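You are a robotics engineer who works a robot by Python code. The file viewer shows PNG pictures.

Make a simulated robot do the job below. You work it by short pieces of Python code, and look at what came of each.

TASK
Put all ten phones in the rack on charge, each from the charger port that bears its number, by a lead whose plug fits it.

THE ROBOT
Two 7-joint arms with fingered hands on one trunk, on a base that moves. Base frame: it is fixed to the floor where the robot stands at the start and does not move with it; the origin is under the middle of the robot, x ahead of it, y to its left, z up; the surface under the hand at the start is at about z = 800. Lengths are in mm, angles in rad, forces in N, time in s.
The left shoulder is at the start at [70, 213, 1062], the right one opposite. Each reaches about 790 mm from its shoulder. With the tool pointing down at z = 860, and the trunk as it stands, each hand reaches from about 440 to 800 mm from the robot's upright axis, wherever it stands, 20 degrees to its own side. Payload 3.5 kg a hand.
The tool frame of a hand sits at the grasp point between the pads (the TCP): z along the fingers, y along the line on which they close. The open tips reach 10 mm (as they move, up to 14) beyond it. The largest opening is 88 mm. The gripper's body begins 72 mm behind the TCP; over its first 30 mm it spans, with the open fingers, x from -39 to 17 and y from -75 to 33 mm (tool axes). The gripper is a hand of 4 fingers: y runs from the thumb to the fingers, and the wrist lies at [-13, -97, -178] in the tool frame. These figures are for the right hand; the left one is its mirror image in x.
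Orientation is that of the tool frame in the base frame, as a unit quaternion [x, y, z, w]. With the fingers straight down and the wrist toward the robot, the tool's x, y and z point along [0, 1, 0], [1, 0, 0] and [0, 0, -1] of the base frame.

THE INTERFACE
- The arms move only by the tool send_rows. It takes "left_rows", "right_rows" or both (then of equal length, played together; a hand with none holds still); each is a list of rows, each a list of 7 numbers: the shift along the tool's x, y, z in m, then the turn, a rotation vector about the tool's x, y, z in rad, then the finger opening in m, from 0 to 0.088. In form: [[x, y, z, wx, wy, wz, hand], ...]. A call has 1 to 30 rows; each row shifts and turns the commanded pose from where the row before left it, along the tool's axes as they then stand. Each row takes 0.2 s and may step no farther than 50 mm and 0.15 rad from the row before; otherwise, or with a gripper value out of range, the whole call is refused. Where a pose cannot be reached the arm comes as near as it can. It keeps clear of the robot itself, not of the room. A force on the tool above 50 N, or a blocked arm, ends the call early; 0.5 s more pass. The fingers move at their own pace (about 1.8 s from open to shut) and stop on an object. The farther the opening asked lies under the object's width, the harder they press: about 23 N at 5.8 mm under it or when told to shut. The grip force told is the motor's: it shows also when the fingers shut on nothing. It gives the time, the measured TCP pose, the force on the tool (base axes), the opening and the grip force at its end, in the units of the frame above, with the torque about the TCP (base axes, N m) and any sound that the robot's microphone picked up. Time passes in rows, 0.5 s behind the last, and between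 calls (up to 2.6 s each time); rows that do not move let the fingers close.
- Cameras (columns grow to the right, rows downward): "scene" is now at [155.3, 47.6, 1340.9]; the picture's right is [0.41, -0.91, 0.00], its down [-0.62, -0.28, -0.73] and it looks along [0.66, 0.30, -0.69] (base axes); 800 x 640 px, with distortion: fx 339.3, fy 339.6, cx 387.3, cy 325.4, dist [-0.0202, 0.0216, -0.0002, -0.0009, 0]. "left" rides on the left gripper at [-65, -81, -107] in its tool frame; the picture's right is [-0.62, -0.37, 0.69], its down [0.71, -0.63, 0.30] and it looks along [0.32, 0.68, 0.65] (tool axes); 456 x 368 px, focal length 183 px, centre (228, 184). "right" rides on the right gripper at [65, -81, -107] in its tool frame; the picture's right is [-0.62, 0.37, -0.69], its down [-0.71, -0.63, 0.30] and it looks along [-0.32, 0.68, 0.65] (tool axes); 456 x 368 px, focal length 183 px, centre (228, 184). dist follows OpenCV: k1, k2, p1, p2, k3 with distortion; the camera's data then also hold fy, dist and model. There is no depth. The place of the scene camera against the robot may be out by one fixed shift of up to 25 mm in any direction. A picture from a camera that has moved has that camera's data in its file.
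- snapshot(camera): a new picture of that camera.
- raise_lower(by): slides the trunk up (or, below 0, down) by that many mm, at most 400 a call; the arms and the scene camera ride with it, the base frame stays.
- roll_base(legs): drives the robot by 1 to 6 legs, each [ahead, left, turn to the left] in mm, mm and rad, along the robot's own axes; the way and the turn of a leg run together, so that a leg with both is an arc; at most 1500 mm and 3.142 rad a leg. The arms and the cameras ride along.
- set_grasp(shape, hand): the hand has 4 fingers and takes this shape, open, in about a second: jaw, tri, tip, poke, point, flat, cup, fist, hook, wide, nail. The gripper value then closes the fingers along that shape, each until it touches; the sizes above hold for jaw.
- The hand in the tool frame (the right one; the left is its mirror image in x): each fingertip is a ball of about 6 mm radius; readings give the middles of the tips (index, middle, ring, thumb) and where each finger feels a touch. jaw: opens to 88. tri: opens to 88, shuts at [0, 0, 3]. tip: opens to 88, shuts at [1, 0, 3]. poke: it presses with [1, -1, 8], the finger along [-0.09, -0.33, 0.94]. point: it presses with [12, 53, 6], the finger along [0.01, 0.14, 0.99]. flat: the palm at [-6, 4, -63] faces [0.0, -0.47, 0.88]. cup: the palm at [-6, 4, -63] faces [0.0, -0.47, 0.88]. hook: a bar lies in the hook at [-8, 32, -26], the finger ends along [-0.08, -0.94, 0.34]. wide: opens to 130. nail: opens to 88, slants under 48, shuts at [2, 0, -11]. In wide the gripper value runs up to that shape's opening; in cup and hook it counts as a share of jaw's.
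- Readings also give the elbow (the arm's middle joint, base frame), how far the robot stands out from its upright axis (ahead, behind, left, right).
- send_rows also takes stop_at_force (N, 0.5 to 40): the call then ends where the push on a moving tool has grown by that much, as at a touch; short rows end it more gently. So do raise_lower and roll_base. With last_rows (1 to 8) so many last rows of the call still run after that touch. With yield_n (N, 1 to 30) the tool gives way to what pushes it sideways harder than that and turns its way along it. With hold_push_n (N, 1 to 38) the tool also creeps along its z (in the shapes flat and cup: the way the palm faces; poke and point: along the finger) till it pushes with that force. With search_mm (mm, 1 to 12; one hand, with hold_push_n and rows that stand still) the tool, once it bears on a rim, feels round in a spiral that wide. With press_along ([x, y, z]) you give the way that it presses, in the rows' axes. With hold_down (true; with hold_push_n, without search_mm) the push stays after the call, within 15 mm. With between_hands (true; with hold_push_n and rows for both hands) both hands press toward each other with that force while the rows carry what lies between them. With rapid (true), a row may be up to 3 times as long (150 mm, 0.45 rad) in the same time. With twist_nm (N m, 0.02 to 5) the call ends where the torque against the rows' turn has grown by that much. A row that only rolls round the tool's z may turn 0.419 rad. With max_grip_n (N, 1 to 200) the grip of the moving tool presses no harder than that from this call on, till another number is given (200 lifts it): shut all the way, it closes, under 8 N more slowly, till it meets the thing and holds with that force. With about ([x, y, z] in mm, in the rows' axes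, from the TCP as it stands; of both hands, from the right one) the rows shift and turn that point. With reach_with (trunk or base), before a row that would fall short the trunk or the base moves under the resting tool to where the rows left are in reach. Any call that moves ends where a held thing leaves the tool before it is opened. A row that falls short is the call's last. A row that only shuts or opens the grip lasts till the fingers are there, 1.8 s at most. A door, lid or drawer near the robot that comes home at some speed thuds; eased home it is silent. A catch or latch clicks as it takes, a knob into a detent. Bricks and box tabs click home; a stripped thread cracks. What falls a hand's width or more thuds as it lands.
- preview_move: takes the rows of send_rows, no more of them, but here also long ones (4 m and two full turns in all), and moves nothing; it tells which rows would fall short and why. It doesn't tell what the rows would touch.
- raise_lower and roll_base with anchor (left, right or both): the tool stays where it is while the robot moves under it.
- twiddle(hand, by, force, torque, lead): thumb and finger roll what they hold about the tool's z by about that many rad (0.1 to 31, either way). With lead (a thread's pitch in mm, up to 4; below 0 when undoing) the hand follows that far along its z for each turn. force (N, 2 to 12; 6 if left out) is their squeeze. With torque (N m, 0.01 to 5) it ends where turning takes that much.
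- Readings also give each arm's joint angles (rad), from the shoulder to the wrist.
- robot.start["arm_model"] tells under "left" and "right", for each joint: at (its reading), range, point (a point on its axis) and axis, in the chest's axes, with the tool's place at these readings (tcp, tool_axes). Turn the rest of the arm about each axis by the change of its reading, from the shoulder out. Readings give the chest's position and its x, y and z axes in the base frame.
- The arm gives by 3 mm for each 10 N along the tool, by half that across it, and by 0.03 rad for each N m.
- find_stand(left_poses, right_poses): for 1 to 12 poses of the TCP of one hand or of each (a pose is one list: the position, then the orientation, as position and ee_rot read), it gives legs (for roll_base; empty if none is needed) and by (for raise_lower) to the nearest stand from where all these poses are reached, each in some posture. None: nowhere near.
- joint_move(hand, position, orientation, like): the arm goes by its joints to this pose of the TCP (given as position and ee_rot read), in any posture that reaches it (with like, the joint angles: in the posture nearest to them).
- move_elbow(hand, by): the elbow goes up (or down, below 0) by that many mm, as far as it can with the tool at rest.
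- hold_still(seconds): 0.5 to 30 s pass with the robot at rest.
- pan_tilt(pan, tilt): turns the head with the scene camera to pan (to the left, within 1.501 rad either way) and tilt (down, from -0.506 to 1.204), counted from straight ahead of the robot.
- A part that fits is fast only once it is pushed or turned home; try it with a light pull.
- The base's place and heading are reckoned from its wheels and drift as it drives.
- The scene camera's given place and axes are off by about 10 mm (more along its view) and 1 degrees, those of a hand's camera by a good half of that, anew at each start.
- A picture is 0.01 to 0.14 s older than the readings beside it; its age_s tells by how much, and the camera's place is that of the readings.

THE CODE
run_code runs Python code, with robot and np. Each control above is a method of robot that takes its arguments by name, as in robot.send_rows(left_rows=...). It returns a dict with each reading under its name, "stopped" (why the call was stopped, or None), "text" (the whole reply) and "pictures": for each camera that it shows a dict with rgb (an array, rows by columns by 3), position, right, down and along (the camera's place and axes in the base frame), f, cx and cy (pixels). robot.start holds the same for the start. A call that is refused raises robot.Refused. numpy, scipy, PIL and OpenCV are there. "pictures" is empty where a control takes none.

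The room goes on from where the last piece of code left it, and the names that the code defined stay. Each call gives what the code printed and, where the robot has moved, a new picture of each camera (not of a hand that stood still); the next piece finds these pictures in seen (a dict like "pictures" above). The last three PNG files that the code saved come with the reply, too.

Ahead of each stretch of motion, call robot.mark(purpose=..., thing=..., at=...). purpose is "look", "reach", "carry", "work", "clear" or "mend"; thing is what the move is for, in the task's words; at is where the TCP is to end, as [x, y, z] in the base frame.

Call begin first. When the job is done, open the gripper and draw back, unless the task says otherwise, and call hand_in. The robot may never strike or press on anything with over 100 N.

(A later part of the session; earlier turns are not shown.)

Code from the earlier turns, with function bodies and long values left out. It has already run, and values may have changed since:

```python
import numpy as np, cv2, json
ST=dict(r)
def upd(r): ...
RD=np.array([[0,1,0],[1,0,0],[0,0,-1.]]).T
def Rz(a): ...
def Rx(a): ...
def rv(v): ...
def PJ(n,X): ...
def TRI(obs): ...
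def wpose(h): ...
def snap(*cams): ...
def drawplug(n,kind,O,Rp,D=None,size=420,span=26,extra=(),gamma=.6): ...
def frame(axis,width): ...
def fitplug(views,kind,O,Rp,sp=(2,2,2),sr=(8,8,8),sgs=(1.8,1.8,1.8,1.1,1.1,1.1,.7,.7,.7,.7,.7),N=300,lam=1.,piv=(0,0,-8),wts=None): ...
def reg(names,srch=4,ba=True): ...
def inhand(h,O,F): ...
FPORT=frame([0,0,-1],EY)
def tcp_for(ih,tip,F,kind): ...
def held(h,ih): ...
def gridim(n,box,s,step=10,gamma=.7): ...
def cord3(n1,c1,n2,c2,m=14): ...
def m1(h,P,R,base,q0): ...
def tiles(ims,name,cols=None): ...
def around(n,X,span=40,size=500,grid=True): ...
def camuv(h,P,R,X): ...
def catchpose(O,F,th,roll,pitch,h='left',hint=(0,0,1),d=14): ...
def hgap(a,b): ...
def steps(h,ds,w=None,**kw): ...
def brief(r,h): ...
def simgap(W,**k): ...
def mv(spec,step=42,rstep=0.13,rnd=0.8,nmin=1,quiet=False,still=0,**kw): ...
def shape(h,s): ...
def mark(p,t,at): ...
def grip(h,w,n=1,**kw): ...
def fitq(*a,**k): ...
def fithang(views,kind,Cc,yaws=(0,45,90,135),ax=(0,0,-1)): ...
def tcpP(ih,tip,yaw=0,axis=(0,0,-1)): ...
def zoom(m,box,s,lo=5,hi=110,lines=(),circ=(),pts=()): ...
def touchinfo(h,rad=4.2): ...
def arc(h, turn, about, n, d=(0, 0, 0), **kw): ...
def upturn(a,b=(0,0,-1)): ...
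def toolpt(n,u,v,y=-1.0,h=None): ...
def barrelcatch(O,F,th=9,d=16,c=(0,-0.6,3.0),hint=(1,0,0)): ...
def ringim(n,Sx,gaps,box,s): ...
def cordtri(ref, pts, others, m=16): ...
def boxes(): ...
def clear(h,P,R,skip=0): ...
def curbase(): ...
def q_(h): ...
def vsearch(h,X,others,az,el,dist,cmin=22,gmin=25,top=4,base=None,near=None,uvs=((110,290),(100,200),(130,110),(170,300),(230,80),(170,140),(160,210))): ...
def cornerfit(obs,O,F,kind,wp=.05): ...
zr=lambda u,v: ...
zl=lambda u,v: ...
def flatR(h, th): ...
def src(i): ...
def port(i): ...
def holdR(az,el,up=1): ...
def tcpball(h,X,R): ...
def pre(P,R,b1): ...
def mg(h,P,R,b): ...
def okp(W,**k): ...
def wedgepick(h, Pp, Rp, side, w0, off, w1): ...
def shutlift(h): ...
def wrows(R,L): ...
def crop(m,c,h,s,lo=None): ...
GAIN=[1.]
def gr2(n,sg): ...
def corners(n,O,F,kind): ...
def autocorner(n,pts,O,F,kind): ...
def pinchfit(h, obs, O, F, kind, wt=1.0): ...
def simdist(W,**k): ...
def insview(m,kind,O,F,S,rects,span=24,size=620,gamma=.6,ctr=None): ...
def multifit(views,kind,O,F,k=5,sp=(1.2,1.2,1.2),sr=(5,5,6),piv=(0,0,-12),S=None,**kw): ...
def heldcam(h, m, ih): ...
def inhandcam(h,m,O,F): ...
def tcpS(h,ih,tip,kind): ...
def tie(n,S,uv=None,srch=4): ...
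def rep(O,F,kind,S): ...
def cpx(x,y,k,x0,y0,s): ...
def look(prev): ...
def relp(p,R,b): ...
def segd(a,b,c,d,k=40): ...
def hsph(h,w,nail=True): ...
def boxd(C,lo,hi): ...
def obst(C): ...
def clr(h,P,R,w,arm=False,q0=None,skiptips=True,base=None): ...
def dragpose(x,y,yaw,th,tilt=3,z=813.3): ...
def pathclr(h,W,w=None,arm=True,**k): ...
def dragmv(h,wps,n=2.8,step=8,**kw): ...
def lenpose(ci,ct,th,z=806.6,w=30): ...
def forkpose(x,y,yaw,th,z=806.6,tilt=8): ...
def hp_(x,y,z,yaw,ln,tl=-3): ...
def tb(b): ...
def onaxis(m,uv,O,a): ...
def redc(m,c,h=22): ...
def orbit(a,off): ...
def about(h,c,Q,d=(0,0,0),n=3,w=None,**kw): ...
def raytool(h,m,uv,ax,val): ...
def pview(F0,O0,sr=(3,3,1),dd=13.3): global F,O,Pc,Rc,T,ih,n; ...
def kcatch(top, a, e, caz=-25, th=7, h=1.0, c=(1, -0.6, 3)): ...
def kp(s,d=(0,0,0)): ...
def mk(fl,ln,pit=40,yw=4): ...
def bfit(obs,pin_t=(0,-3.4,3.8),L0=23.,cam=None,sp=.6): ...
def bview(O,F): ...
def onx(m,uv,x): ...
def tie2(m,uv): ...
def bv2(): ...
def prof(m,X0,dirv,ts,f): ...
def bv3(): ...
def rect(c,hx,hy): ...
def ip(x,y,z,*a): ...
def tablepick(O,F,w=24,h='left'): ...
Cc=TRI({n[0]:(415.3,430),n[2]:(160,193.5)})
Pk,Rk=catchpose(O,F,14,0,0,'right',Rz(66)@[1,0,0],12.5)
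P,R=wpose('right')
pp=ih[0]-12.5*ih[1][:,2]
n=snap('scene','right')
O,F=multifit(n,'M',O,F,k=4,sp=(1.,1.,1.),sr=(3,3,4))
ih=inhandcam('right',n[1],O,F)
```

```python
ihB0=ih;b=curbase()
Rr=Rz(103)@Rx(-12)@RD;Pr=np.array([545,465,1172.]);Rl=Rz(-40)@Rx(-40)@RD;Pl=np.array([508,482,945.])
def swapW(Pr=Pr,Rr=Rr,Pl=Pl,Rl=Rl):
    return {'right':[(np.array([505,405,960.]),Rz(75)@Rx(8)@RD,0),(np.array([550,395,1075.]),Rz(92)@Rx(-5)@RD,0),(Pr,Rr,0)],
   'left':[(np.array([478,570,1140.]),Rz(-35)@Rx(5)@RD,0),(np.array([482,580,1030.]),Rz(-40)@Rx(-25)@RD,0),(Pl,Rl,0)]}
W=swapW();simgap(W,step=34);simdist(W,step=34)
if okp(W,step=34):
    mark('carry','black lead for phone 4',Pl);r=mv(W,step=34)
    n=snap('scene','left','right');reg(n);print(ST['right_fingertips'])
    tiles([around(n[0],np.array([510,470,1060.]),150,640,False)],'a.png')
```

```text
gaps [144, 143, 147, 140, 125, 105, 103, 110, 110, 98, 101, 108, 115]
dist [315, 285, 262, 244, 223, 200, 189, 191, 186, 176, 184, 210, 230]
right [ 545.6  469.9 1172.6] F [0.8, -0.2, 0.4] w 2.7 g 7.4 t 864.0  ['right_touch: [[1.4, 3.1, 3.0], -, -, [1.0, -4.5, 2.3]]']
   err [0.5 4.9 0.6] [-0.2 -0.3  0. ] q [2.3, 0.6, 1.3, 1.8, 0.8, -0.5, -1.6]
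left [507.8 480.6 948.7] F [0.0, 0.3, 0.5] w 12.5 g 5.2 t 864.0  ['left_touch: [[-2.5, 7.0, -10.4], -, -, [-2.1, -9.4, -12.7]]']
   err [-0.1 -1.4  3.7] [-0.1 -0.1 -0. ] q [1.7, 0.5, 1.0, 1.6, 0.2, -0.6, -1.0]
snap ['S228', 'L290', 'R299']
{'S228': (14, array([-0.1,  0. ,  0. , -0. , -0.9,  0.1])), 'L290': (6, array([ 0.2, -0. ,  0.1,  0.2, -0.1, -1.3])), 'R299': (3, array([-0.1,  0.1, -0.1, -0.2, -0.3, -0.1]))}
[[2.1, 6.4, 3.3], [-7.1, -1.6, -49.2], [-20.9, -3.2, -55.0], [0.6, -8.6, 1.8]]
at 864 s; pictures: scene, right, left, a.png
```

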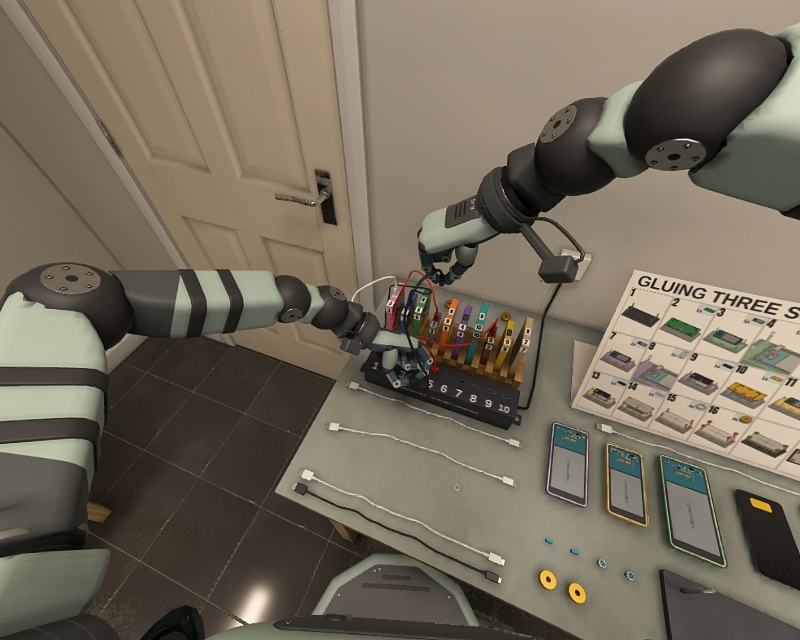

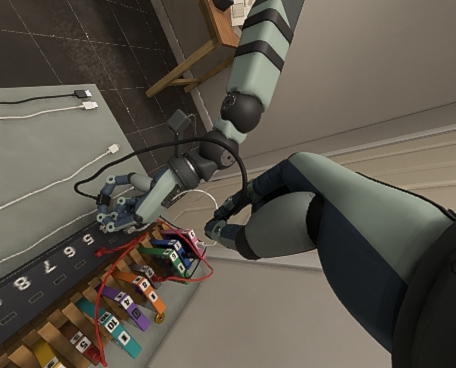

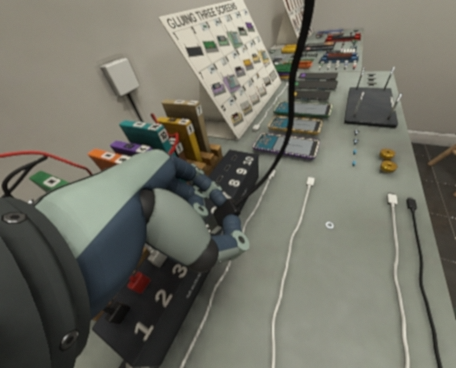

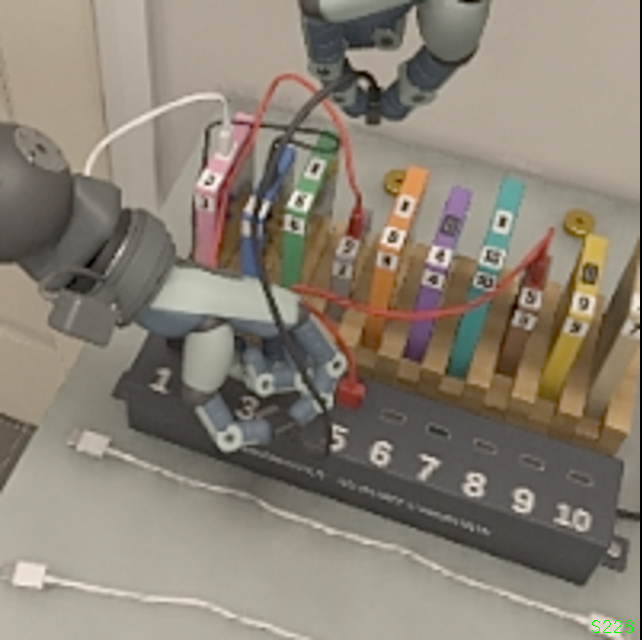

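```python
F=frame([0,0,-1],Rz(112)@[1,0,0]);O=np.array([495,465,875.])
Pk,Rk=catchpose(O,F,14,0,0,'left',Rz(22)@[1,0,0],12.5);Pq=Pk+Rk@[52,-4,-30]
W={'left':[(np.array([500,515,945.]),Rz(-15)@Rx(-25)@RD,60),(Pq,Rk,26)]}
print(Pq,okp(W,step=20,rstep=.11),camuv('left',Pq,Rk,O),m1('left',Pk,Rk,b,q_('left')));pathclr('left',W,step=20)
mark('reach','charger plug for port 4',Pk);shape('left','tip')
r=mv(W,step=20,rstep=.11);upd(robot.hold_still(seconds=4))
n=snap('scene','left','right');reg(n)
tiles([around(m,O+[0,0,15],50,600) for m in n],'a.png')
```

```text
[469.33 517.87 906.89] True (array([300., 188., 162.]), array([ 408.,  453., 1026.])) 0.43
['69', '75', '83', '78', '74', '71', '68', '69', '72', '70', '71']
left [469.6 518.7 905.9] F [0.6, -0.8, 0.0] w 39.0 g 1.1 t 868.4  []
   err [ 0.6  1.9 -2.1] [ 0.3 -0.2 -0.1] q [1.8, 0.3, 1.0, 2.2, 1.0, 0.8, 0.4]
snap ['S229', 'L291', 'R300']
{'S229': (18, array([-0.2,  0. , -0. , -0.1, -0.8,  0.1])), 'L291': (8, array([-0. , -0.7,  0.3,  0.6, -0.2, -0.1])), 'R300': (8, array([-0.2,  0. , -0.1, -0. , -0.6,  0. ]))}
at 873 s; pictures: scene, left, a.png
```

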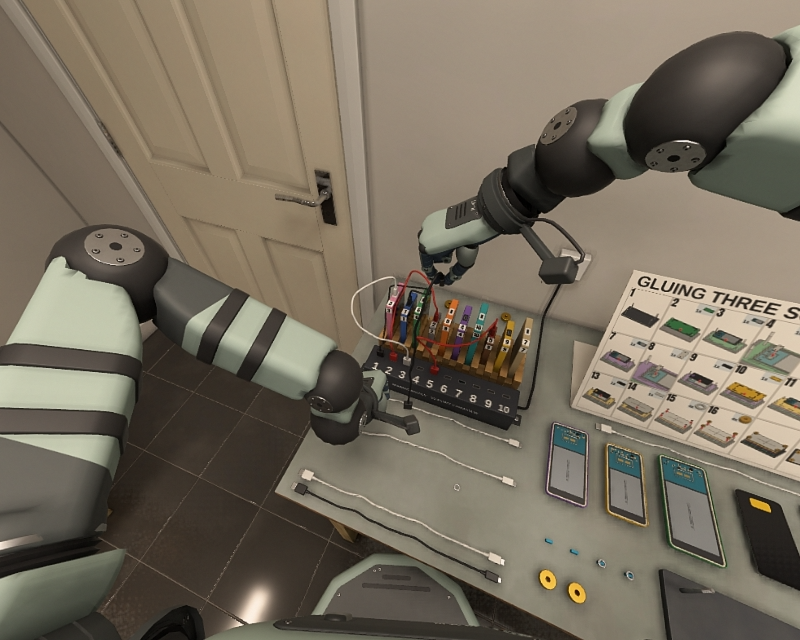

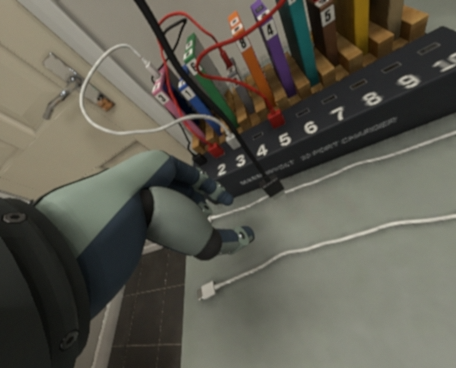

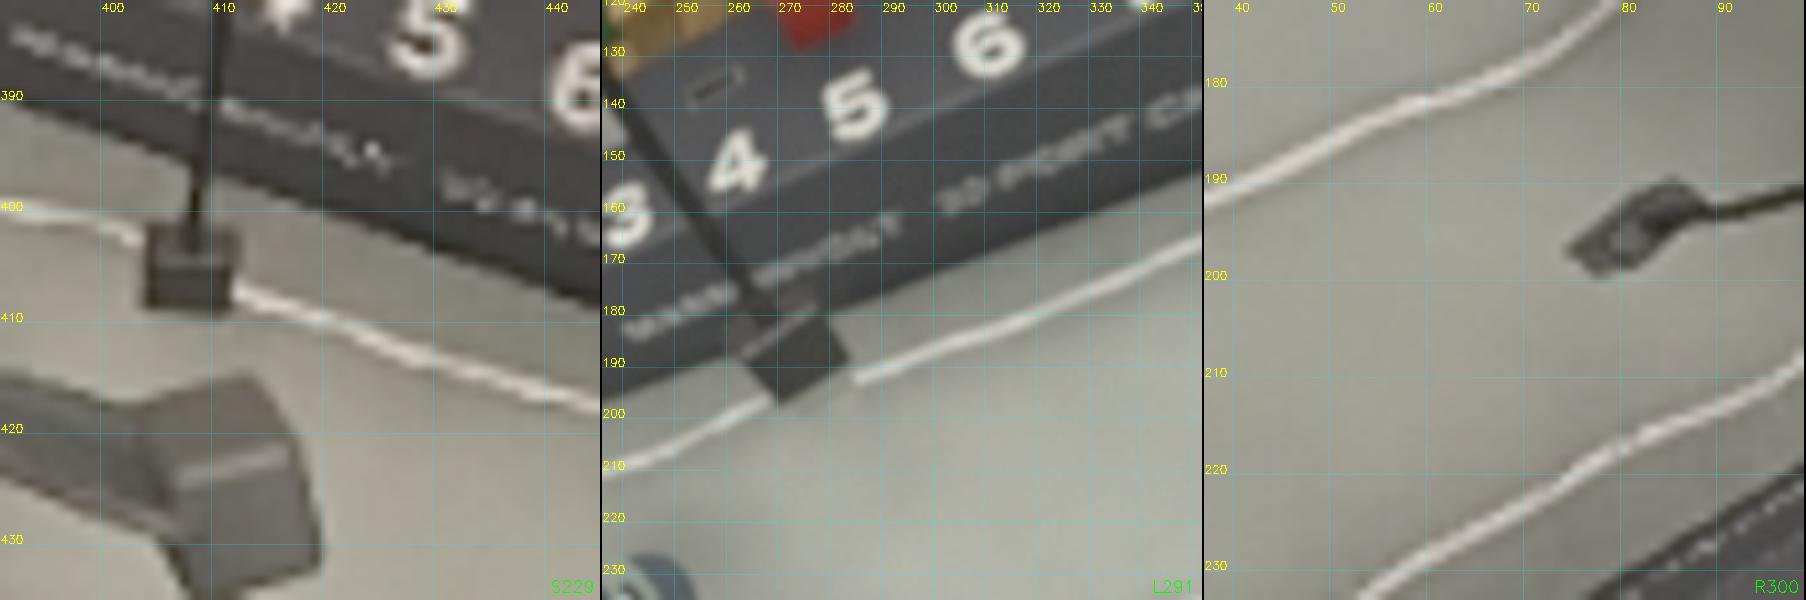

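```python
n=snap('scene','left','right');reg(n)
Cc=TRI({n[0]:(408,405.3),n[1]:(273,187.5),n[2]:(81.5,195)});print(Cc,[PJ(m,Cc).round(1) for m in n])
O,F=fithang(n,'A',Cc,yaws=(-75,-60,-45))
tiles([drawplug(m,'A',O,F,size=400,span=24,gamma=.6) for m in n],'a.png')
```

```text
snap ['S230', 'L292', 'R301']
{'S230': (18, array([-0.2,  0. , -0. , -0.1, -0.8,  0.1])), 'L292': (8, array([-0. , -0.7,  0.2,  0.6, -0.2, -0.1])), 'R301': (8, array([-0.2,  0. , -0.1, -0. , -0.6,  0. ]))}
[492.54 484.59 890.98] [array([407.8, 405.5]), array([272.9, 187. ]), array([ 81.5, 195.1])]
score 122 [492.6 485.  882.7] axis [ 0.04  0.03 -1.  ] normal yaw 12
score 119 [492.7 485.  882.6] axis [ 0.05  0.04 -1.  ] normal yaw 12
score 115 [492.7 485.1 882.4] axis [ 0.04  0.04 -1.  ] normal yaw 13
at 873 s; pictures: a.png
```

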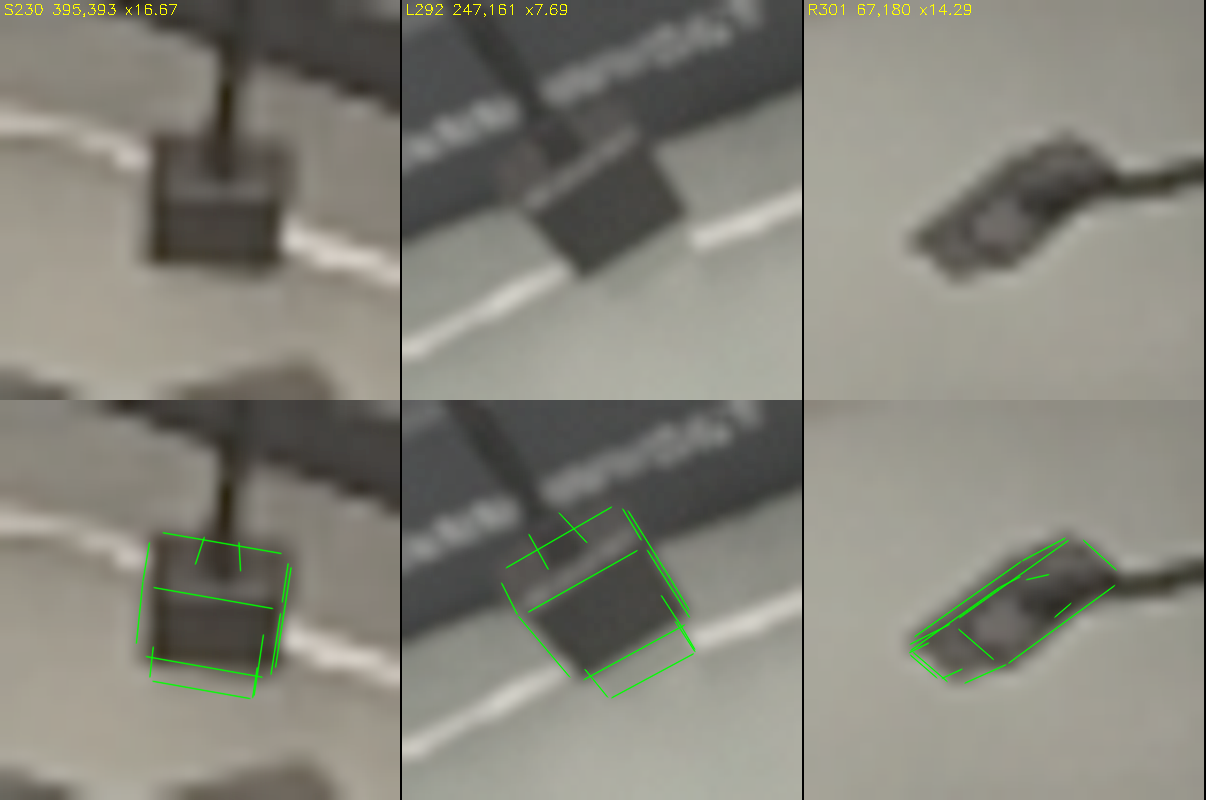

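```python
F=rv(np.radians(2)*np.array([0,0,1.]))@F
Pk,Rk=catchpose(O,F,13,0,0,'left',Rz(14)@[1,0,0],12.5)
mv({'left':[(Pk+Rk@[18,0,-5],Rk,24),(Pk,Rk,21,8)]},step=14,still=2)
n=snap('scene','left','right');reg(n)
O,F=multifit(n,'A',O,F,k=4,sp=(1.2,1.2,1.2),sr=(3,3,4));ih=inhandcam('left',n[1],O,F);print('pinch pt',ih[0]-12.5*ih[1][:,2],'axis',ih[1][:,2],'width',ih[1][:,0],ST['left_fingertips'])
tiles([drawplug(m,'A',O,F,size=400,span=24,gamma=.6) for m in n],'a.png')
```

```text
left [492.2 485.5 897.8] F [0.8, 0.5, 0.1] w 19.3 g 0.1 t 874.2  ['left_mean force: [0.36, 0.07, 0.31]']
   err [ 1.5  0.7 -0.9] [-0.1  0.1 -0.1] q [1.8, 0.2, 1.0, 2.1, 0.9, 0.8, 0.2]
snap ['S231', 'L293', 'R302']
{'S231': (15, array([-0.2,  0. ,  0. , -0. , -0.8,  0.1])), 'L293': (7, array([ 0.2, -0.3,  0.8, -0.2, -0.2, -0.4])), 'R302': (8, array([-0.3,  0.1, -0.2, -0.2, -0.7, -0.1]))}
50.9 tip [492.4 485.4 873.7] tilt [0.2 2.6] yaw 16.0
50.8 tip [492.7 485.8 873.8] tilt [1.2 3.4] yaw 14.8
50.6 tip [492.8 486.  873.5] tilt [1.4 3.7] yaw 16.5
50.2 tip [492.8 486.  874.7] tilt [2.7 5.2] yaw 13.4
pinch pt [0.31 3.96 6.09] axis [ 0.24 -0.03  0.97] width [-0.97  0.06  0.24] [[0.5, 15.8, 3.5], [6.6, -3.1, -39.4], [20.8, -6.0, -45.9], [0.1, -17.8, 1.6]]
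at 874 s; pictures: scene, left, a.png
```

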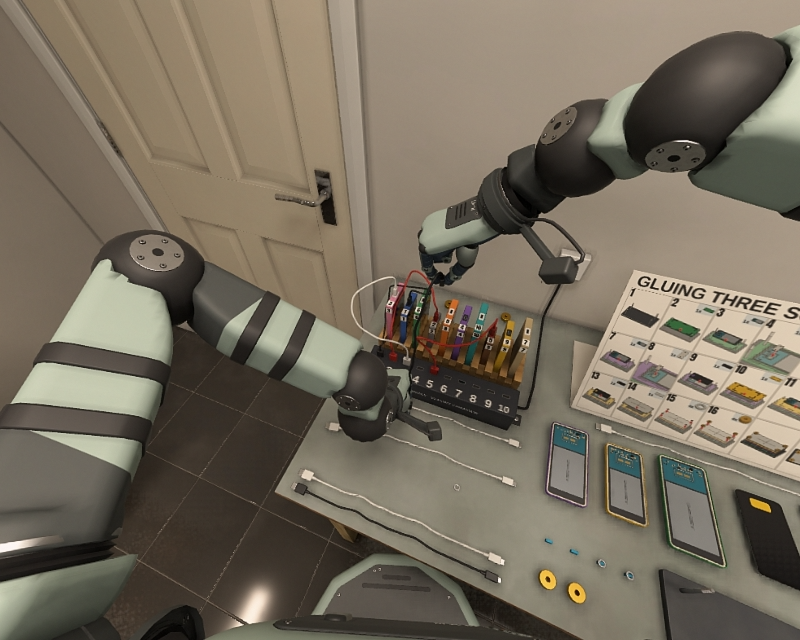

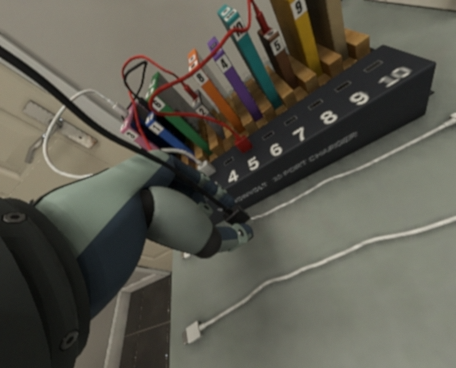

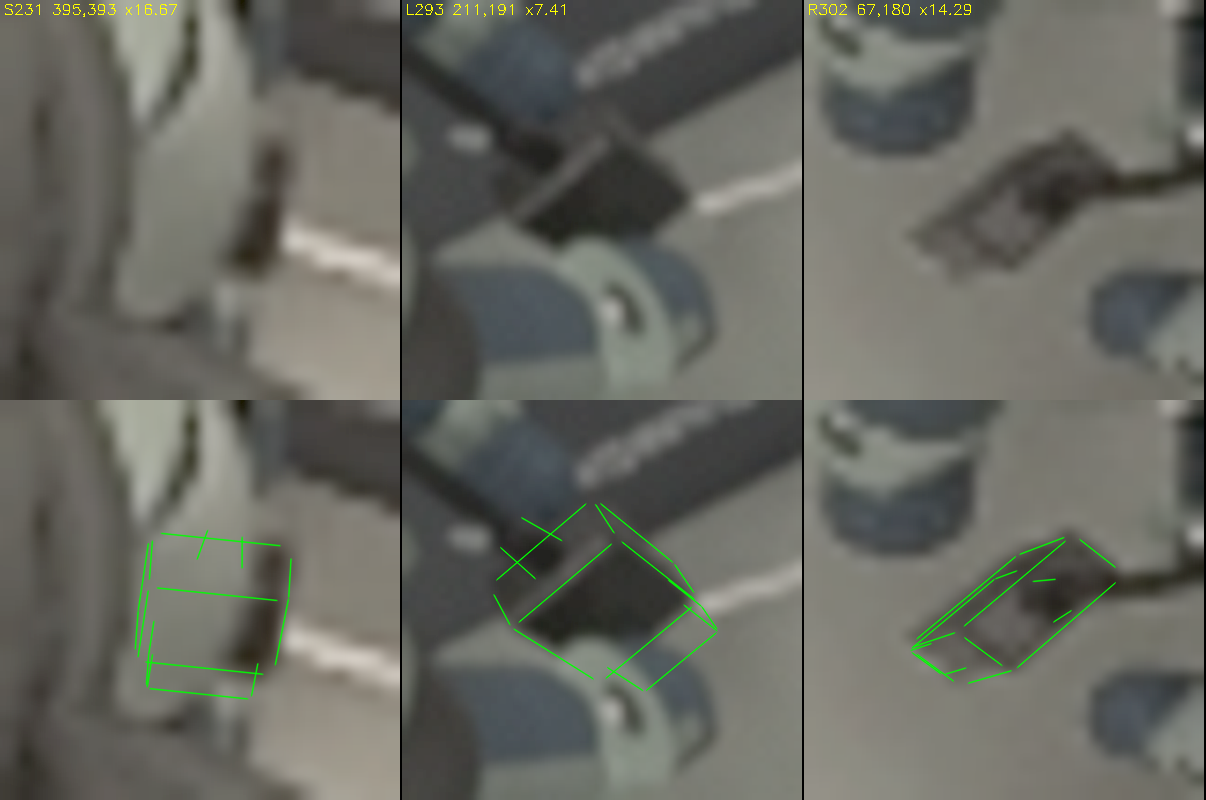

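```python
grip('left',0,1,max_grip_n=8)
n=snap('scene','left','right');reg(n);P,R=wpose('left')
f=ih[1];O0=P+R@(np.array([-.8,-.3,3.1])+12.5*f[:,2])
O,F=multifit(n[1:],'A',O0,R@f,k=4,sp=(1.2,.8,1.2),sr=(3,4,4));ihA=inhandcam('left',n[1],O,F);print('pinch pt',ihA[0]-12.5*ihA[1][:,2],'axis',ihA[1][:,2],'width',ihA[1][:,0]);inhand('left',O,F)
tiles([drawplug(m,'A',O,F,size=400,span=24,gamma=.6) for m in n],'a.png')
```

```text
left [492.3 485.5 897.8] F [-0.7, 0.2, 0.5] w 2.6 g 8.3 t 875.7  ['left_mean force: [0.0, 0.01, 0.16]', 'left_touch: [[-1.5, 1.4, 3.8], -, -, [-0.5, -6.1, 2.9]]']
   tips [[-1.2, 4.8, 3.2], [6.7, -2.5, -43.9], [20.0, -5.9, -49.5], [-0.3, -9.6, 2.0]]
snap ['S232', 'L294', 'R303']
{'S232': (15, array([-0.2,  0. ,  0. , -0. , -0.8,  0. ])), 'L294': (7, array([ 0.1, -0. ,  0.8, -0.4, -0.2, -0.4])), 'R303': (8, array([-0.3,  0.1, -0.2, -0.1, -0.7, -0.1]))}
35.6 tip [489.9 486.6 872.8] tilt [-4.6  4.6] yaw 13.0
31.1 tip [492.5 487.2 873.4] tilt [0.4 6.3] yaw 14.7
29.9 tip [492.6 487.  873.7] tilt [0.9 5.9] yaw 14.1
29.7 tip [491.7 486.9 873.6] tilt [-1.1  6.9] yaw 12.6
pinch pt [0.78 3.49 7.03] axis [ 0.29 -0.1   0.95] width [-0.96  0.    0.29]
in hand left [ 3.9  -2.31 15.25] axis [ 0.3  -0.11  0.95] width [-0.95 -0.    0.3 ]
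at 876 s; pictures: scene, left, a.png
```

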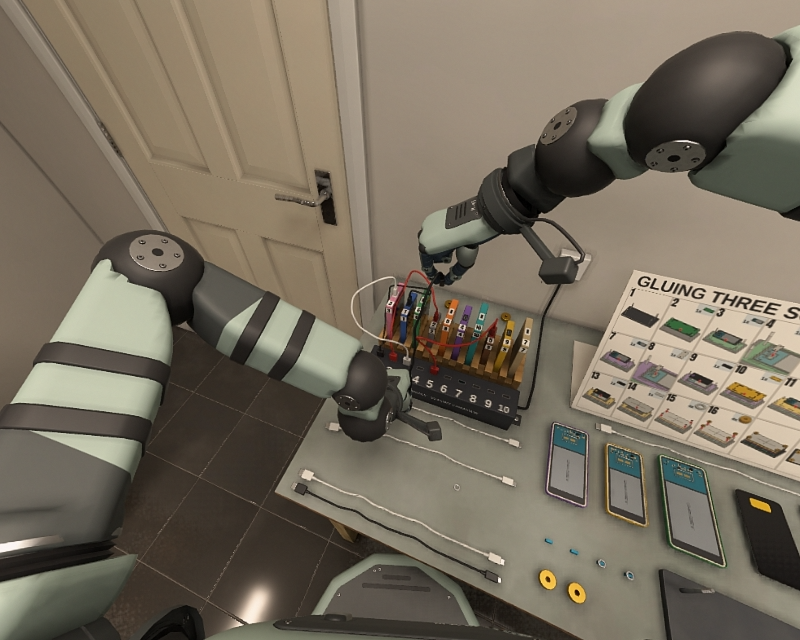

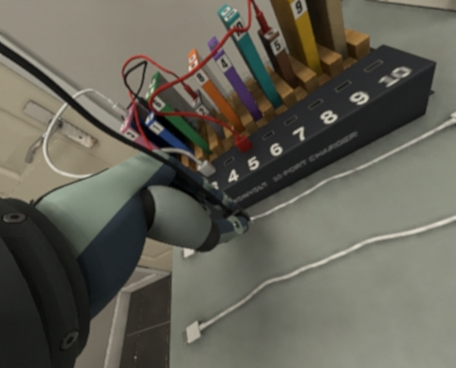

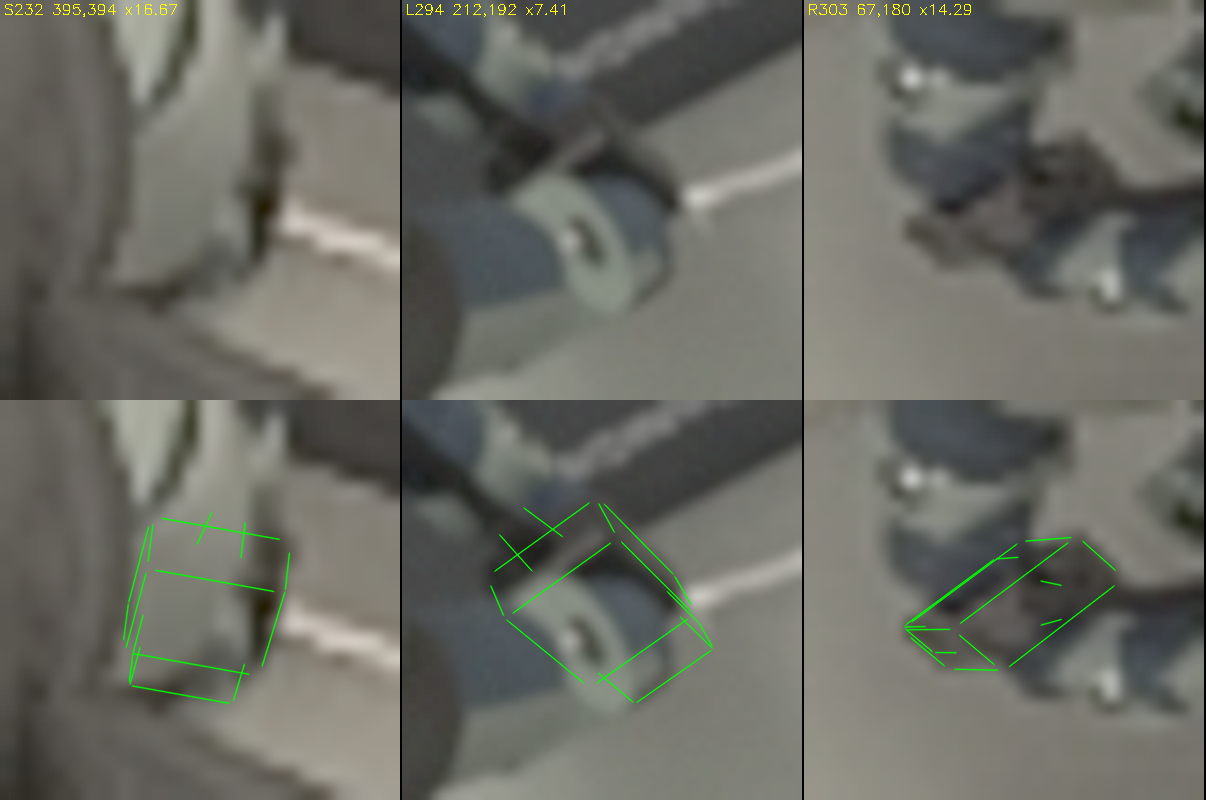

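```python
tiles([gridim('L292',(180,0,330,140),5,10),gridim('R301',(80,200,220,368),5,10),gridim('S220',(400,315,500,380),6,10)],'a.png')
```

```text
at 876 s; pictures: a.png
```

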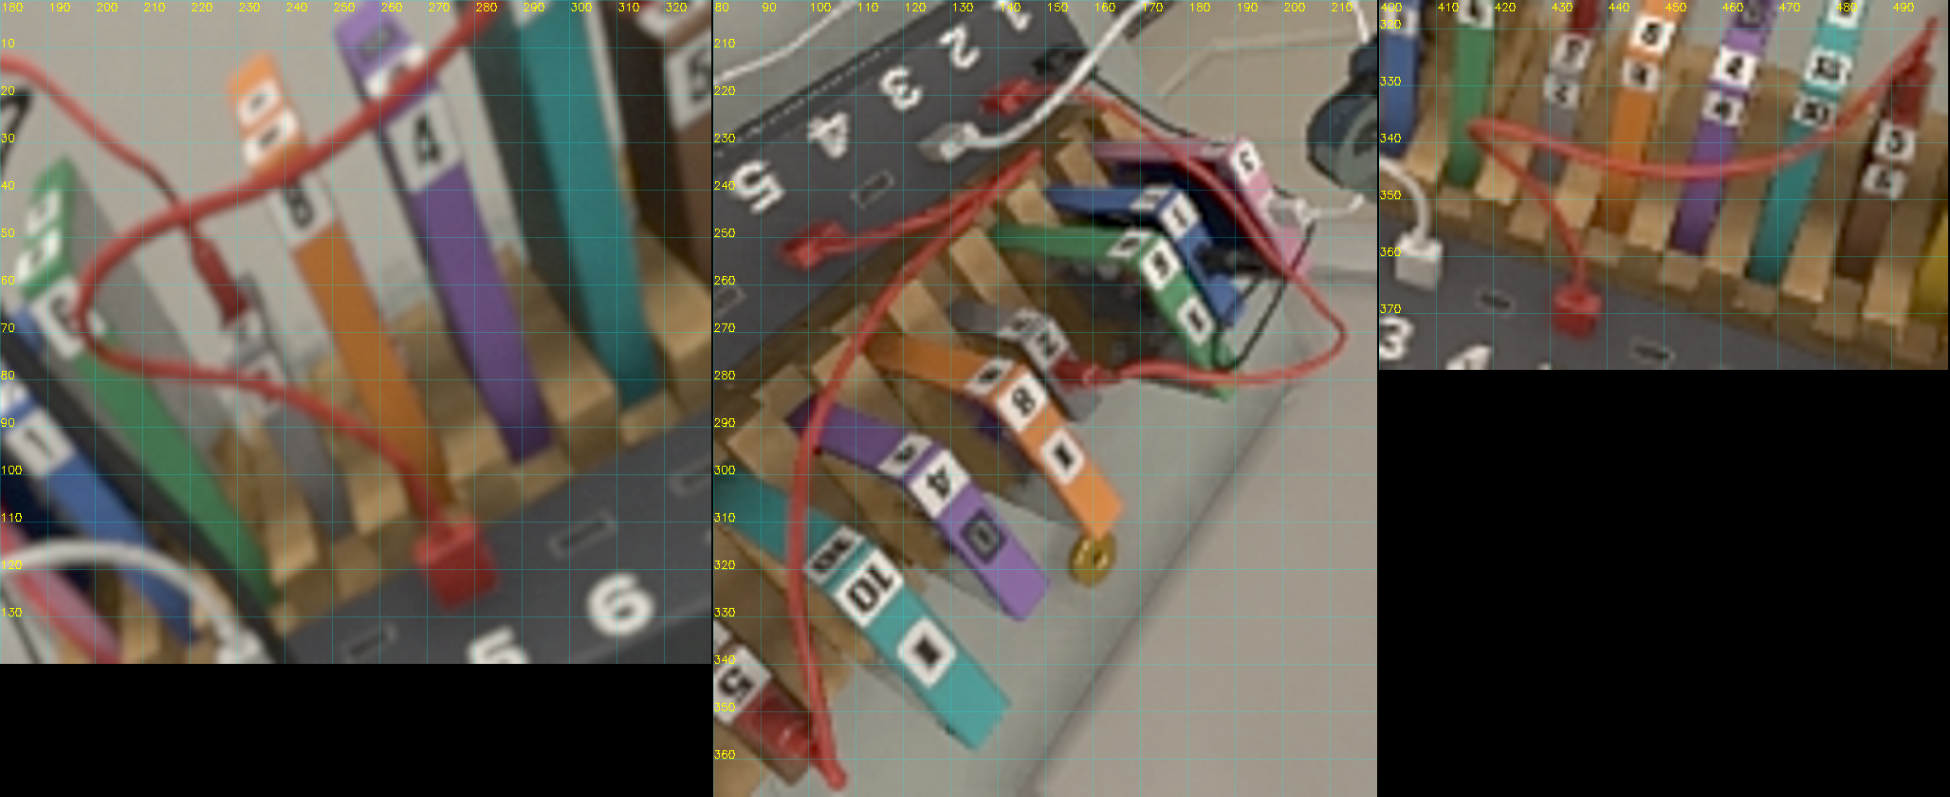

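```python
c1=cord3('L292',[(272,110),(264,97),(250,86.5),(232,81),(215,78.5),(202,75),(197,68)],'R301',[(103,251.5),(112,250),(122,247.5),(132,244),(142,238),(148,232)],7)
c2=cord3('L292',[(197,66),(200,56),(212,47.5),(228,42),(246,34),(264,20),(282,2)],'R301',[(148,232),(140,240),(130,248),(120,258),(110,273),(101,290),(97.5,305),(97,322)],7)
print(np.r_[c1,c2].round(0))
ihA_t=(np.array([3.6,-2.2,15.2]),frame([.27,-.05,.96],[-.96,0,.27]))
Pt,Rt=tcp_for(ihA_t,port(4)+[0,0,6],FPORT,'A');print(port(4),Pt,Rt.T,m1('left',Pt,Rt,b,q_('left')),clr('left',Pt-[0,0,15],Rt,8,True))
for Pv,Rv in(([622,428,1062],Rz(72)@Rx(3)@RD),([622,420,1055],Rz(62)@RD),([630,425,1045],Rz(55)@Rx(5)@RD)):
    Pv=np.array(Pv,float);print(camuv('right',Pv,Rv,port(4)),hgap(('right',Pv,Rv),('left',Pt,Rt)),m1('right',Pv,Rv,b,q_('right')),clr('right',Pv,Rv,6)[0])
```

```text
[[594. 465. 889.   0.   0.]
 [592. 466. 910.   0.  21.]
 [593. 473. 926.   0.  39.]
 [595. 483. 938.   0.  54.]
 [596. 494. 948.   0.  70.]
 [593. 505. 959.   0.  85.]
 [586. 506. 974.   0. 101.]
 [586. 505. 975.   0.   0.]
 [586. 491. 980.   0.  15.]
 [587. 477. 976.   0.  30.]
 [590. 463. 971.   0.  45.]
 [594. 449. 969.   0.  59.]
 [600. 436. 968.   0.  74.]
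 [606. 424. 968.   0.  87.]]
[595.29 494.89 862.28] [596.69 495.57 893.18] [[-0.01  0.96 -0.27]
 [ 1.    0.02  0.05]
 [ 0.05 -0.27 -0.96]] 0.74 (6, {'phones': (6, 2)}, 0.74)
(array([141., 201., 304.]), array([ 541.,  369., 1172.])) 85.25891538074688 0.75 99
(array([131., 190., 290.]), array([ 527.,  379., 1161.])) 86.55060766813463 0.64 93
(array([127., 199., 278.]), array([ 538.,  390., 1157.])) 82.53935065599916 0.68 82
at 876 s; pictures: none, as the robot has not moved
```

```python
P,R=wpose('left');Pv=np.array([622,426,1060.]);Rv=Rz(68)@Rx(3)@RD
W={'left':[(P+[14,8,22],R,0),(Pt+[-42,6,14],Rt,0),(Pt+[-6,1,8],Rt,0,16),(Pt,Rt,0,8)],'right':[(np.array([585,450,1150.]),Rz(88)@Rx(-6)@RD,0),(Pv,Rv,0)]}
simgap(W,step=26);simdist(W,step=26)
if okp(W,step=26):
    mark('carry','charger plug to port 4',Pt);r=mv(W,step=26,still=2)
    n=snap('scene','left','right');reg(n);print(ST['left_fingertips'],ST['right_fingertips'])
    O,F=held('left',ihA_t);S=port(4)
    O,F=multifit([n[1],n[2]],'A',O,F,k=5,S=S,sp=(1.2,1.2,1.),sr=(4,4,5))
    tiles([insview(m,'A',O,F,S,[(S,2.9,6.7)],26,600,ctr=S+[0,0,14]) for m in n],'a.png')
```

```text
gaps [133, 128, 126, 120, 108, 96, 89, 87]
dist [268, 253, 245, 234, 218, 202, 189, 183]
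left [596.8 495.8 892.7] F [0.0, 0.0, 1.2] w 1.2 g 8.2 t 877.9  ['left_mean force: [0.21, 0.35, 0.36]', 'left_touch: [[-0.4, 1.7, 3.7], -, -, [0.0, -6.3, 2.7]]']
   err [ 0.3  0.4 -1.1] [ 0.3 -0.   0.4] q [1.7, 0.3, 0.9, 1.7, 0.4, 0.4, -0.5]
right [ 620.2  422.2 1059. ] F [0.3, -0.1, -0.2] w 2.7 g 6.8 t 877.9  ['right_mean force: [0.14, -0.31, -0.49]', 'right_touch: [[0.7, 3.2, 3.3], -, -, [0.6, -4.1, 3.2]]']
   err [-1.8 -3.8 -1. ] [-0.3 -0.2 -0. ] q [2.0, 0.7, 1.2, 1.8, 0.8, -0.2, -1.2]
snap ['S233', 'L295', 'R304']
{'S233': (17, array([-0.1, -0. , -0. , -0.1, -0.8,  0.2])), 'L295': (8, array([ 0.3,  0.4, -0.4, -0.5,  0.1, -0.5])), 'R304': (10, array([ 0.5, -0.7,  0.1,  1. ,  0.6,  0.2]))}
[[-1.2, 4.8, 3.2], [6.6, -2.0, -49.2], [20.9, -4.0, -55.0], [-0.3, -9.6, 2.0]] [[2.1, 6.1, 4.3], [-7.1, -1.6, -49.2], [-20.9, -3.2, -55.0], [0.7, -7.5, 2.0]]
34.5 tip [-0.6  0.4  5.6] tilt [-1.5 -0.2] yaw -0.7
33.7 tip [-0.2 -0.4  4.8] tilt [-1.7 -1.8] yaw -3.3
33.3 tip [-0.6  0.6  5.4] tilt [-1.3  0.4] yaw -1.3
32.8 tip [-0.5  0.6  5.4] tilt [-1.3  0. ] yaw -1.3
at 878 s; pictures: scene, right, left, a.png
```

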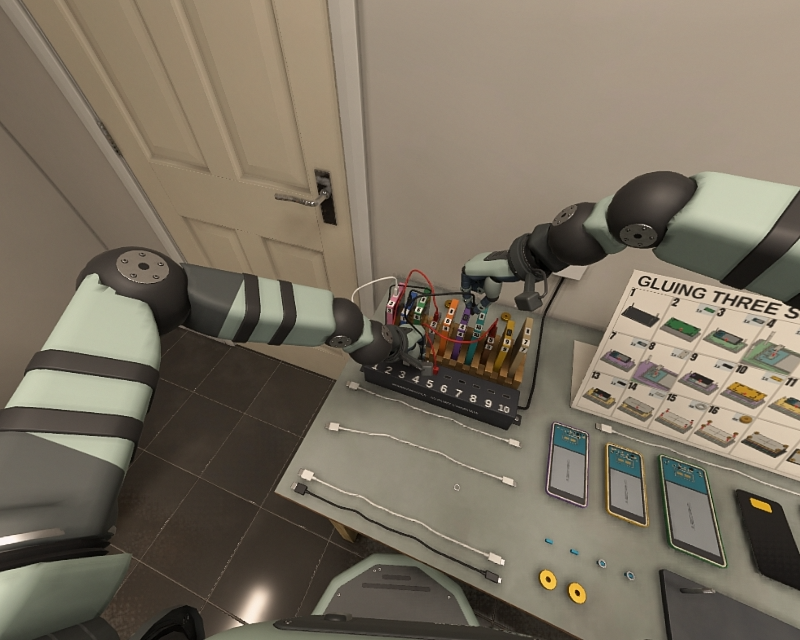

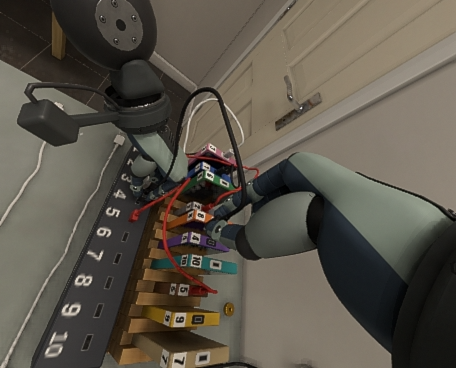

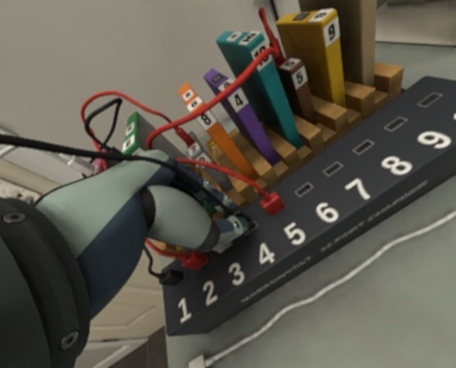

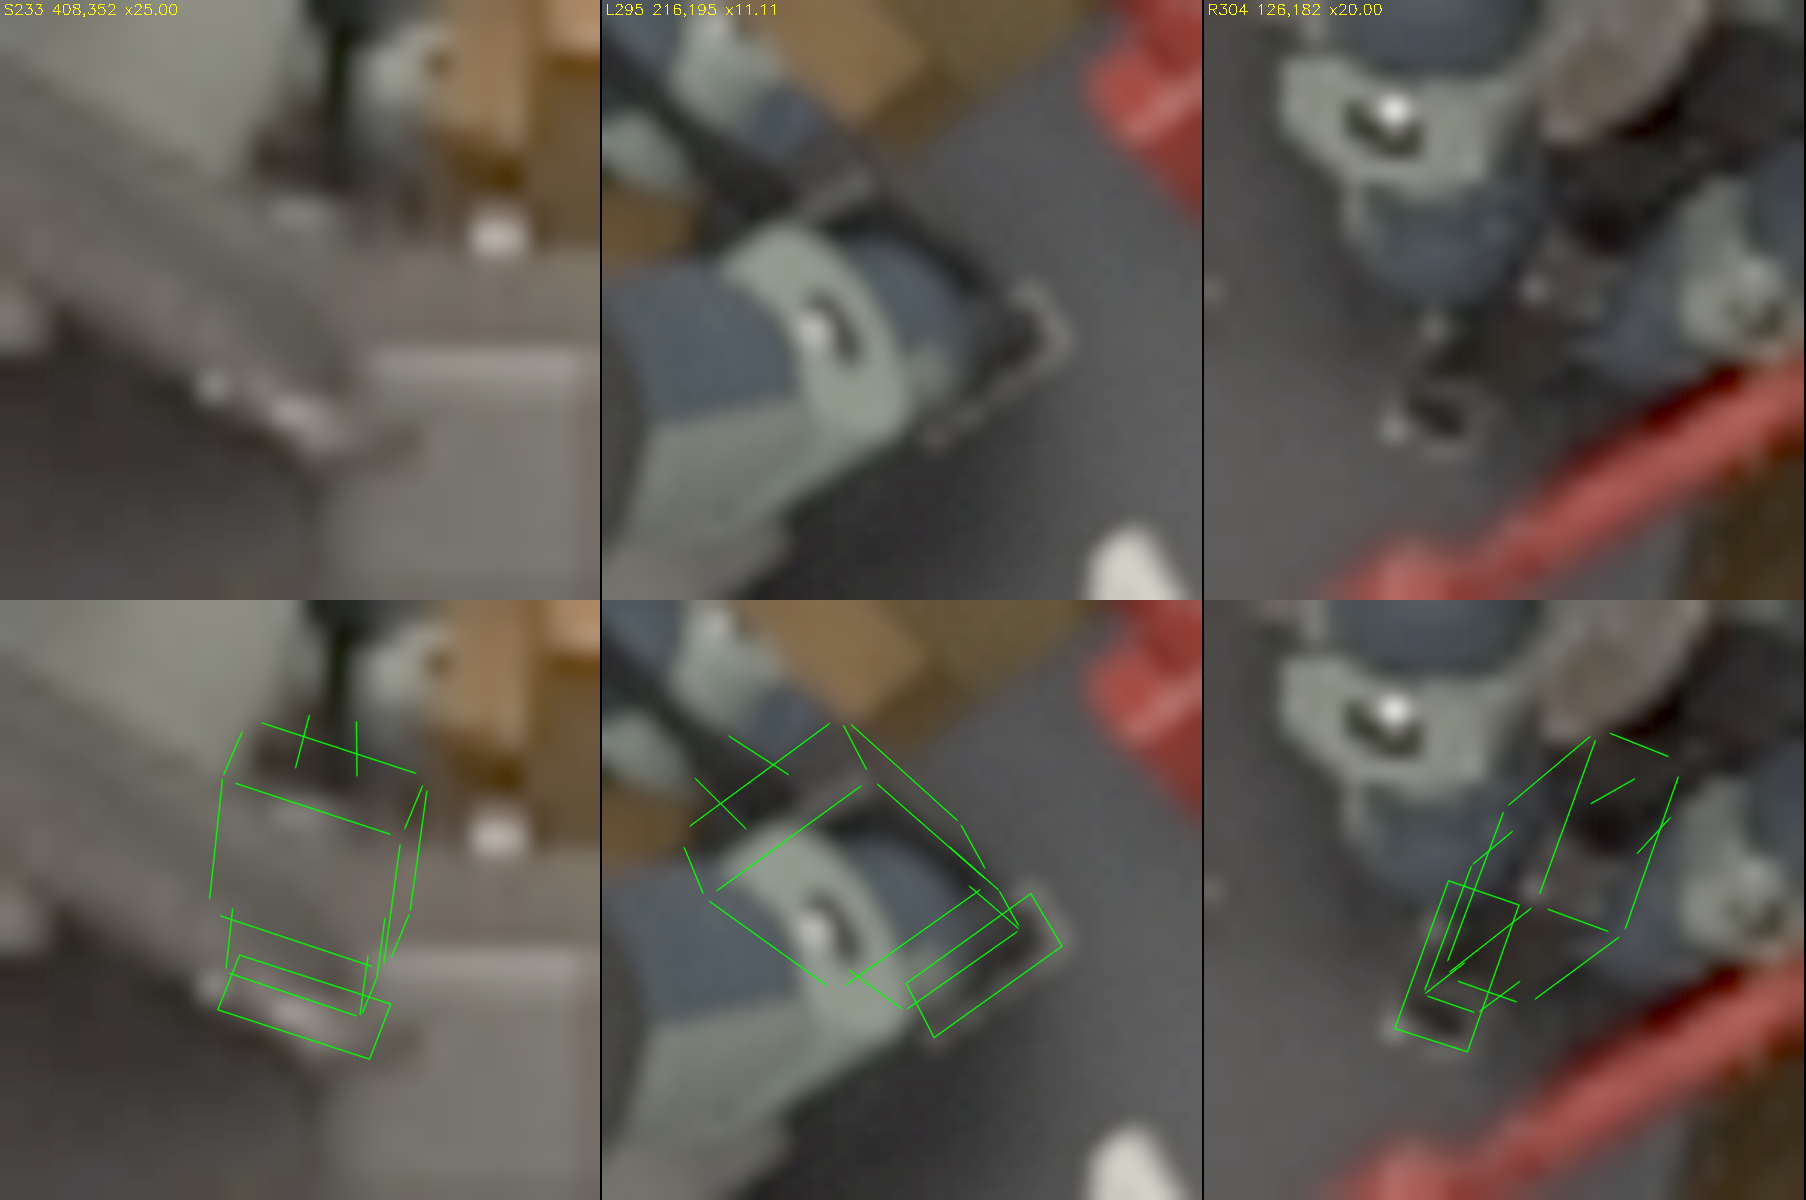

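```python
ihc=inhandcam('left',n[1],O,F);tip=O+9.2*F[:,2]
mark('work','charger plug into port 4',wpose('left')[0]+[.5,-.5,-15])
r=steps('left',[[.5,-.5,-1.8]]+[[0,0,-1.5]]*8,stop_at_force=3)
n=snap('scene','left','right');reg(n);O,F=heldcam('left',n[1],ihc);rep(O,F,'A',S);print(ST['left_fingertips'])
tiles([insview(m,'A',O,F,S,[(S,2.9,6.7)],22,500,ctr=S+[0,0,12]) for m in n[1:]],'a.png')
```

```text
left [597.3 495.6 884.6] F [0.4, 1.2, 1.2] w 1.1 g 7.8 t 880.1 stopped in row 8 (left hand): the force on the tool changed by as much ['left_touch: [[0.0, 2.5, 4.0], -, -, [-0.1, -6.5, 3.2]]']
   moved [ 0.64 -0.11 -8.19]
snap ['S234', 'L296', 'R305']
{'S234': (17, array([-0.1,  0. , -0. , -0. , -0.7,  0.1])), 'L296': (8, array([-0.2,  0.1,  0.2, -0. , -0. , -0.5])), 'R305': (9, array([ 0.6, -0.6,  0.2,  1. ,  0.6, -0. ]))}
tip [ 0.66  0.71 -2.64] tilt [-1.5 -0. ] yaw -0.7
[[-1.2, 4.8, 3.2], [6.6, -2.0, -49.2], [20.9, -4.0, -55.0], [-0.1, -10.7, 2.4]]
at 880 s; pictures: scene, left, a.png
```

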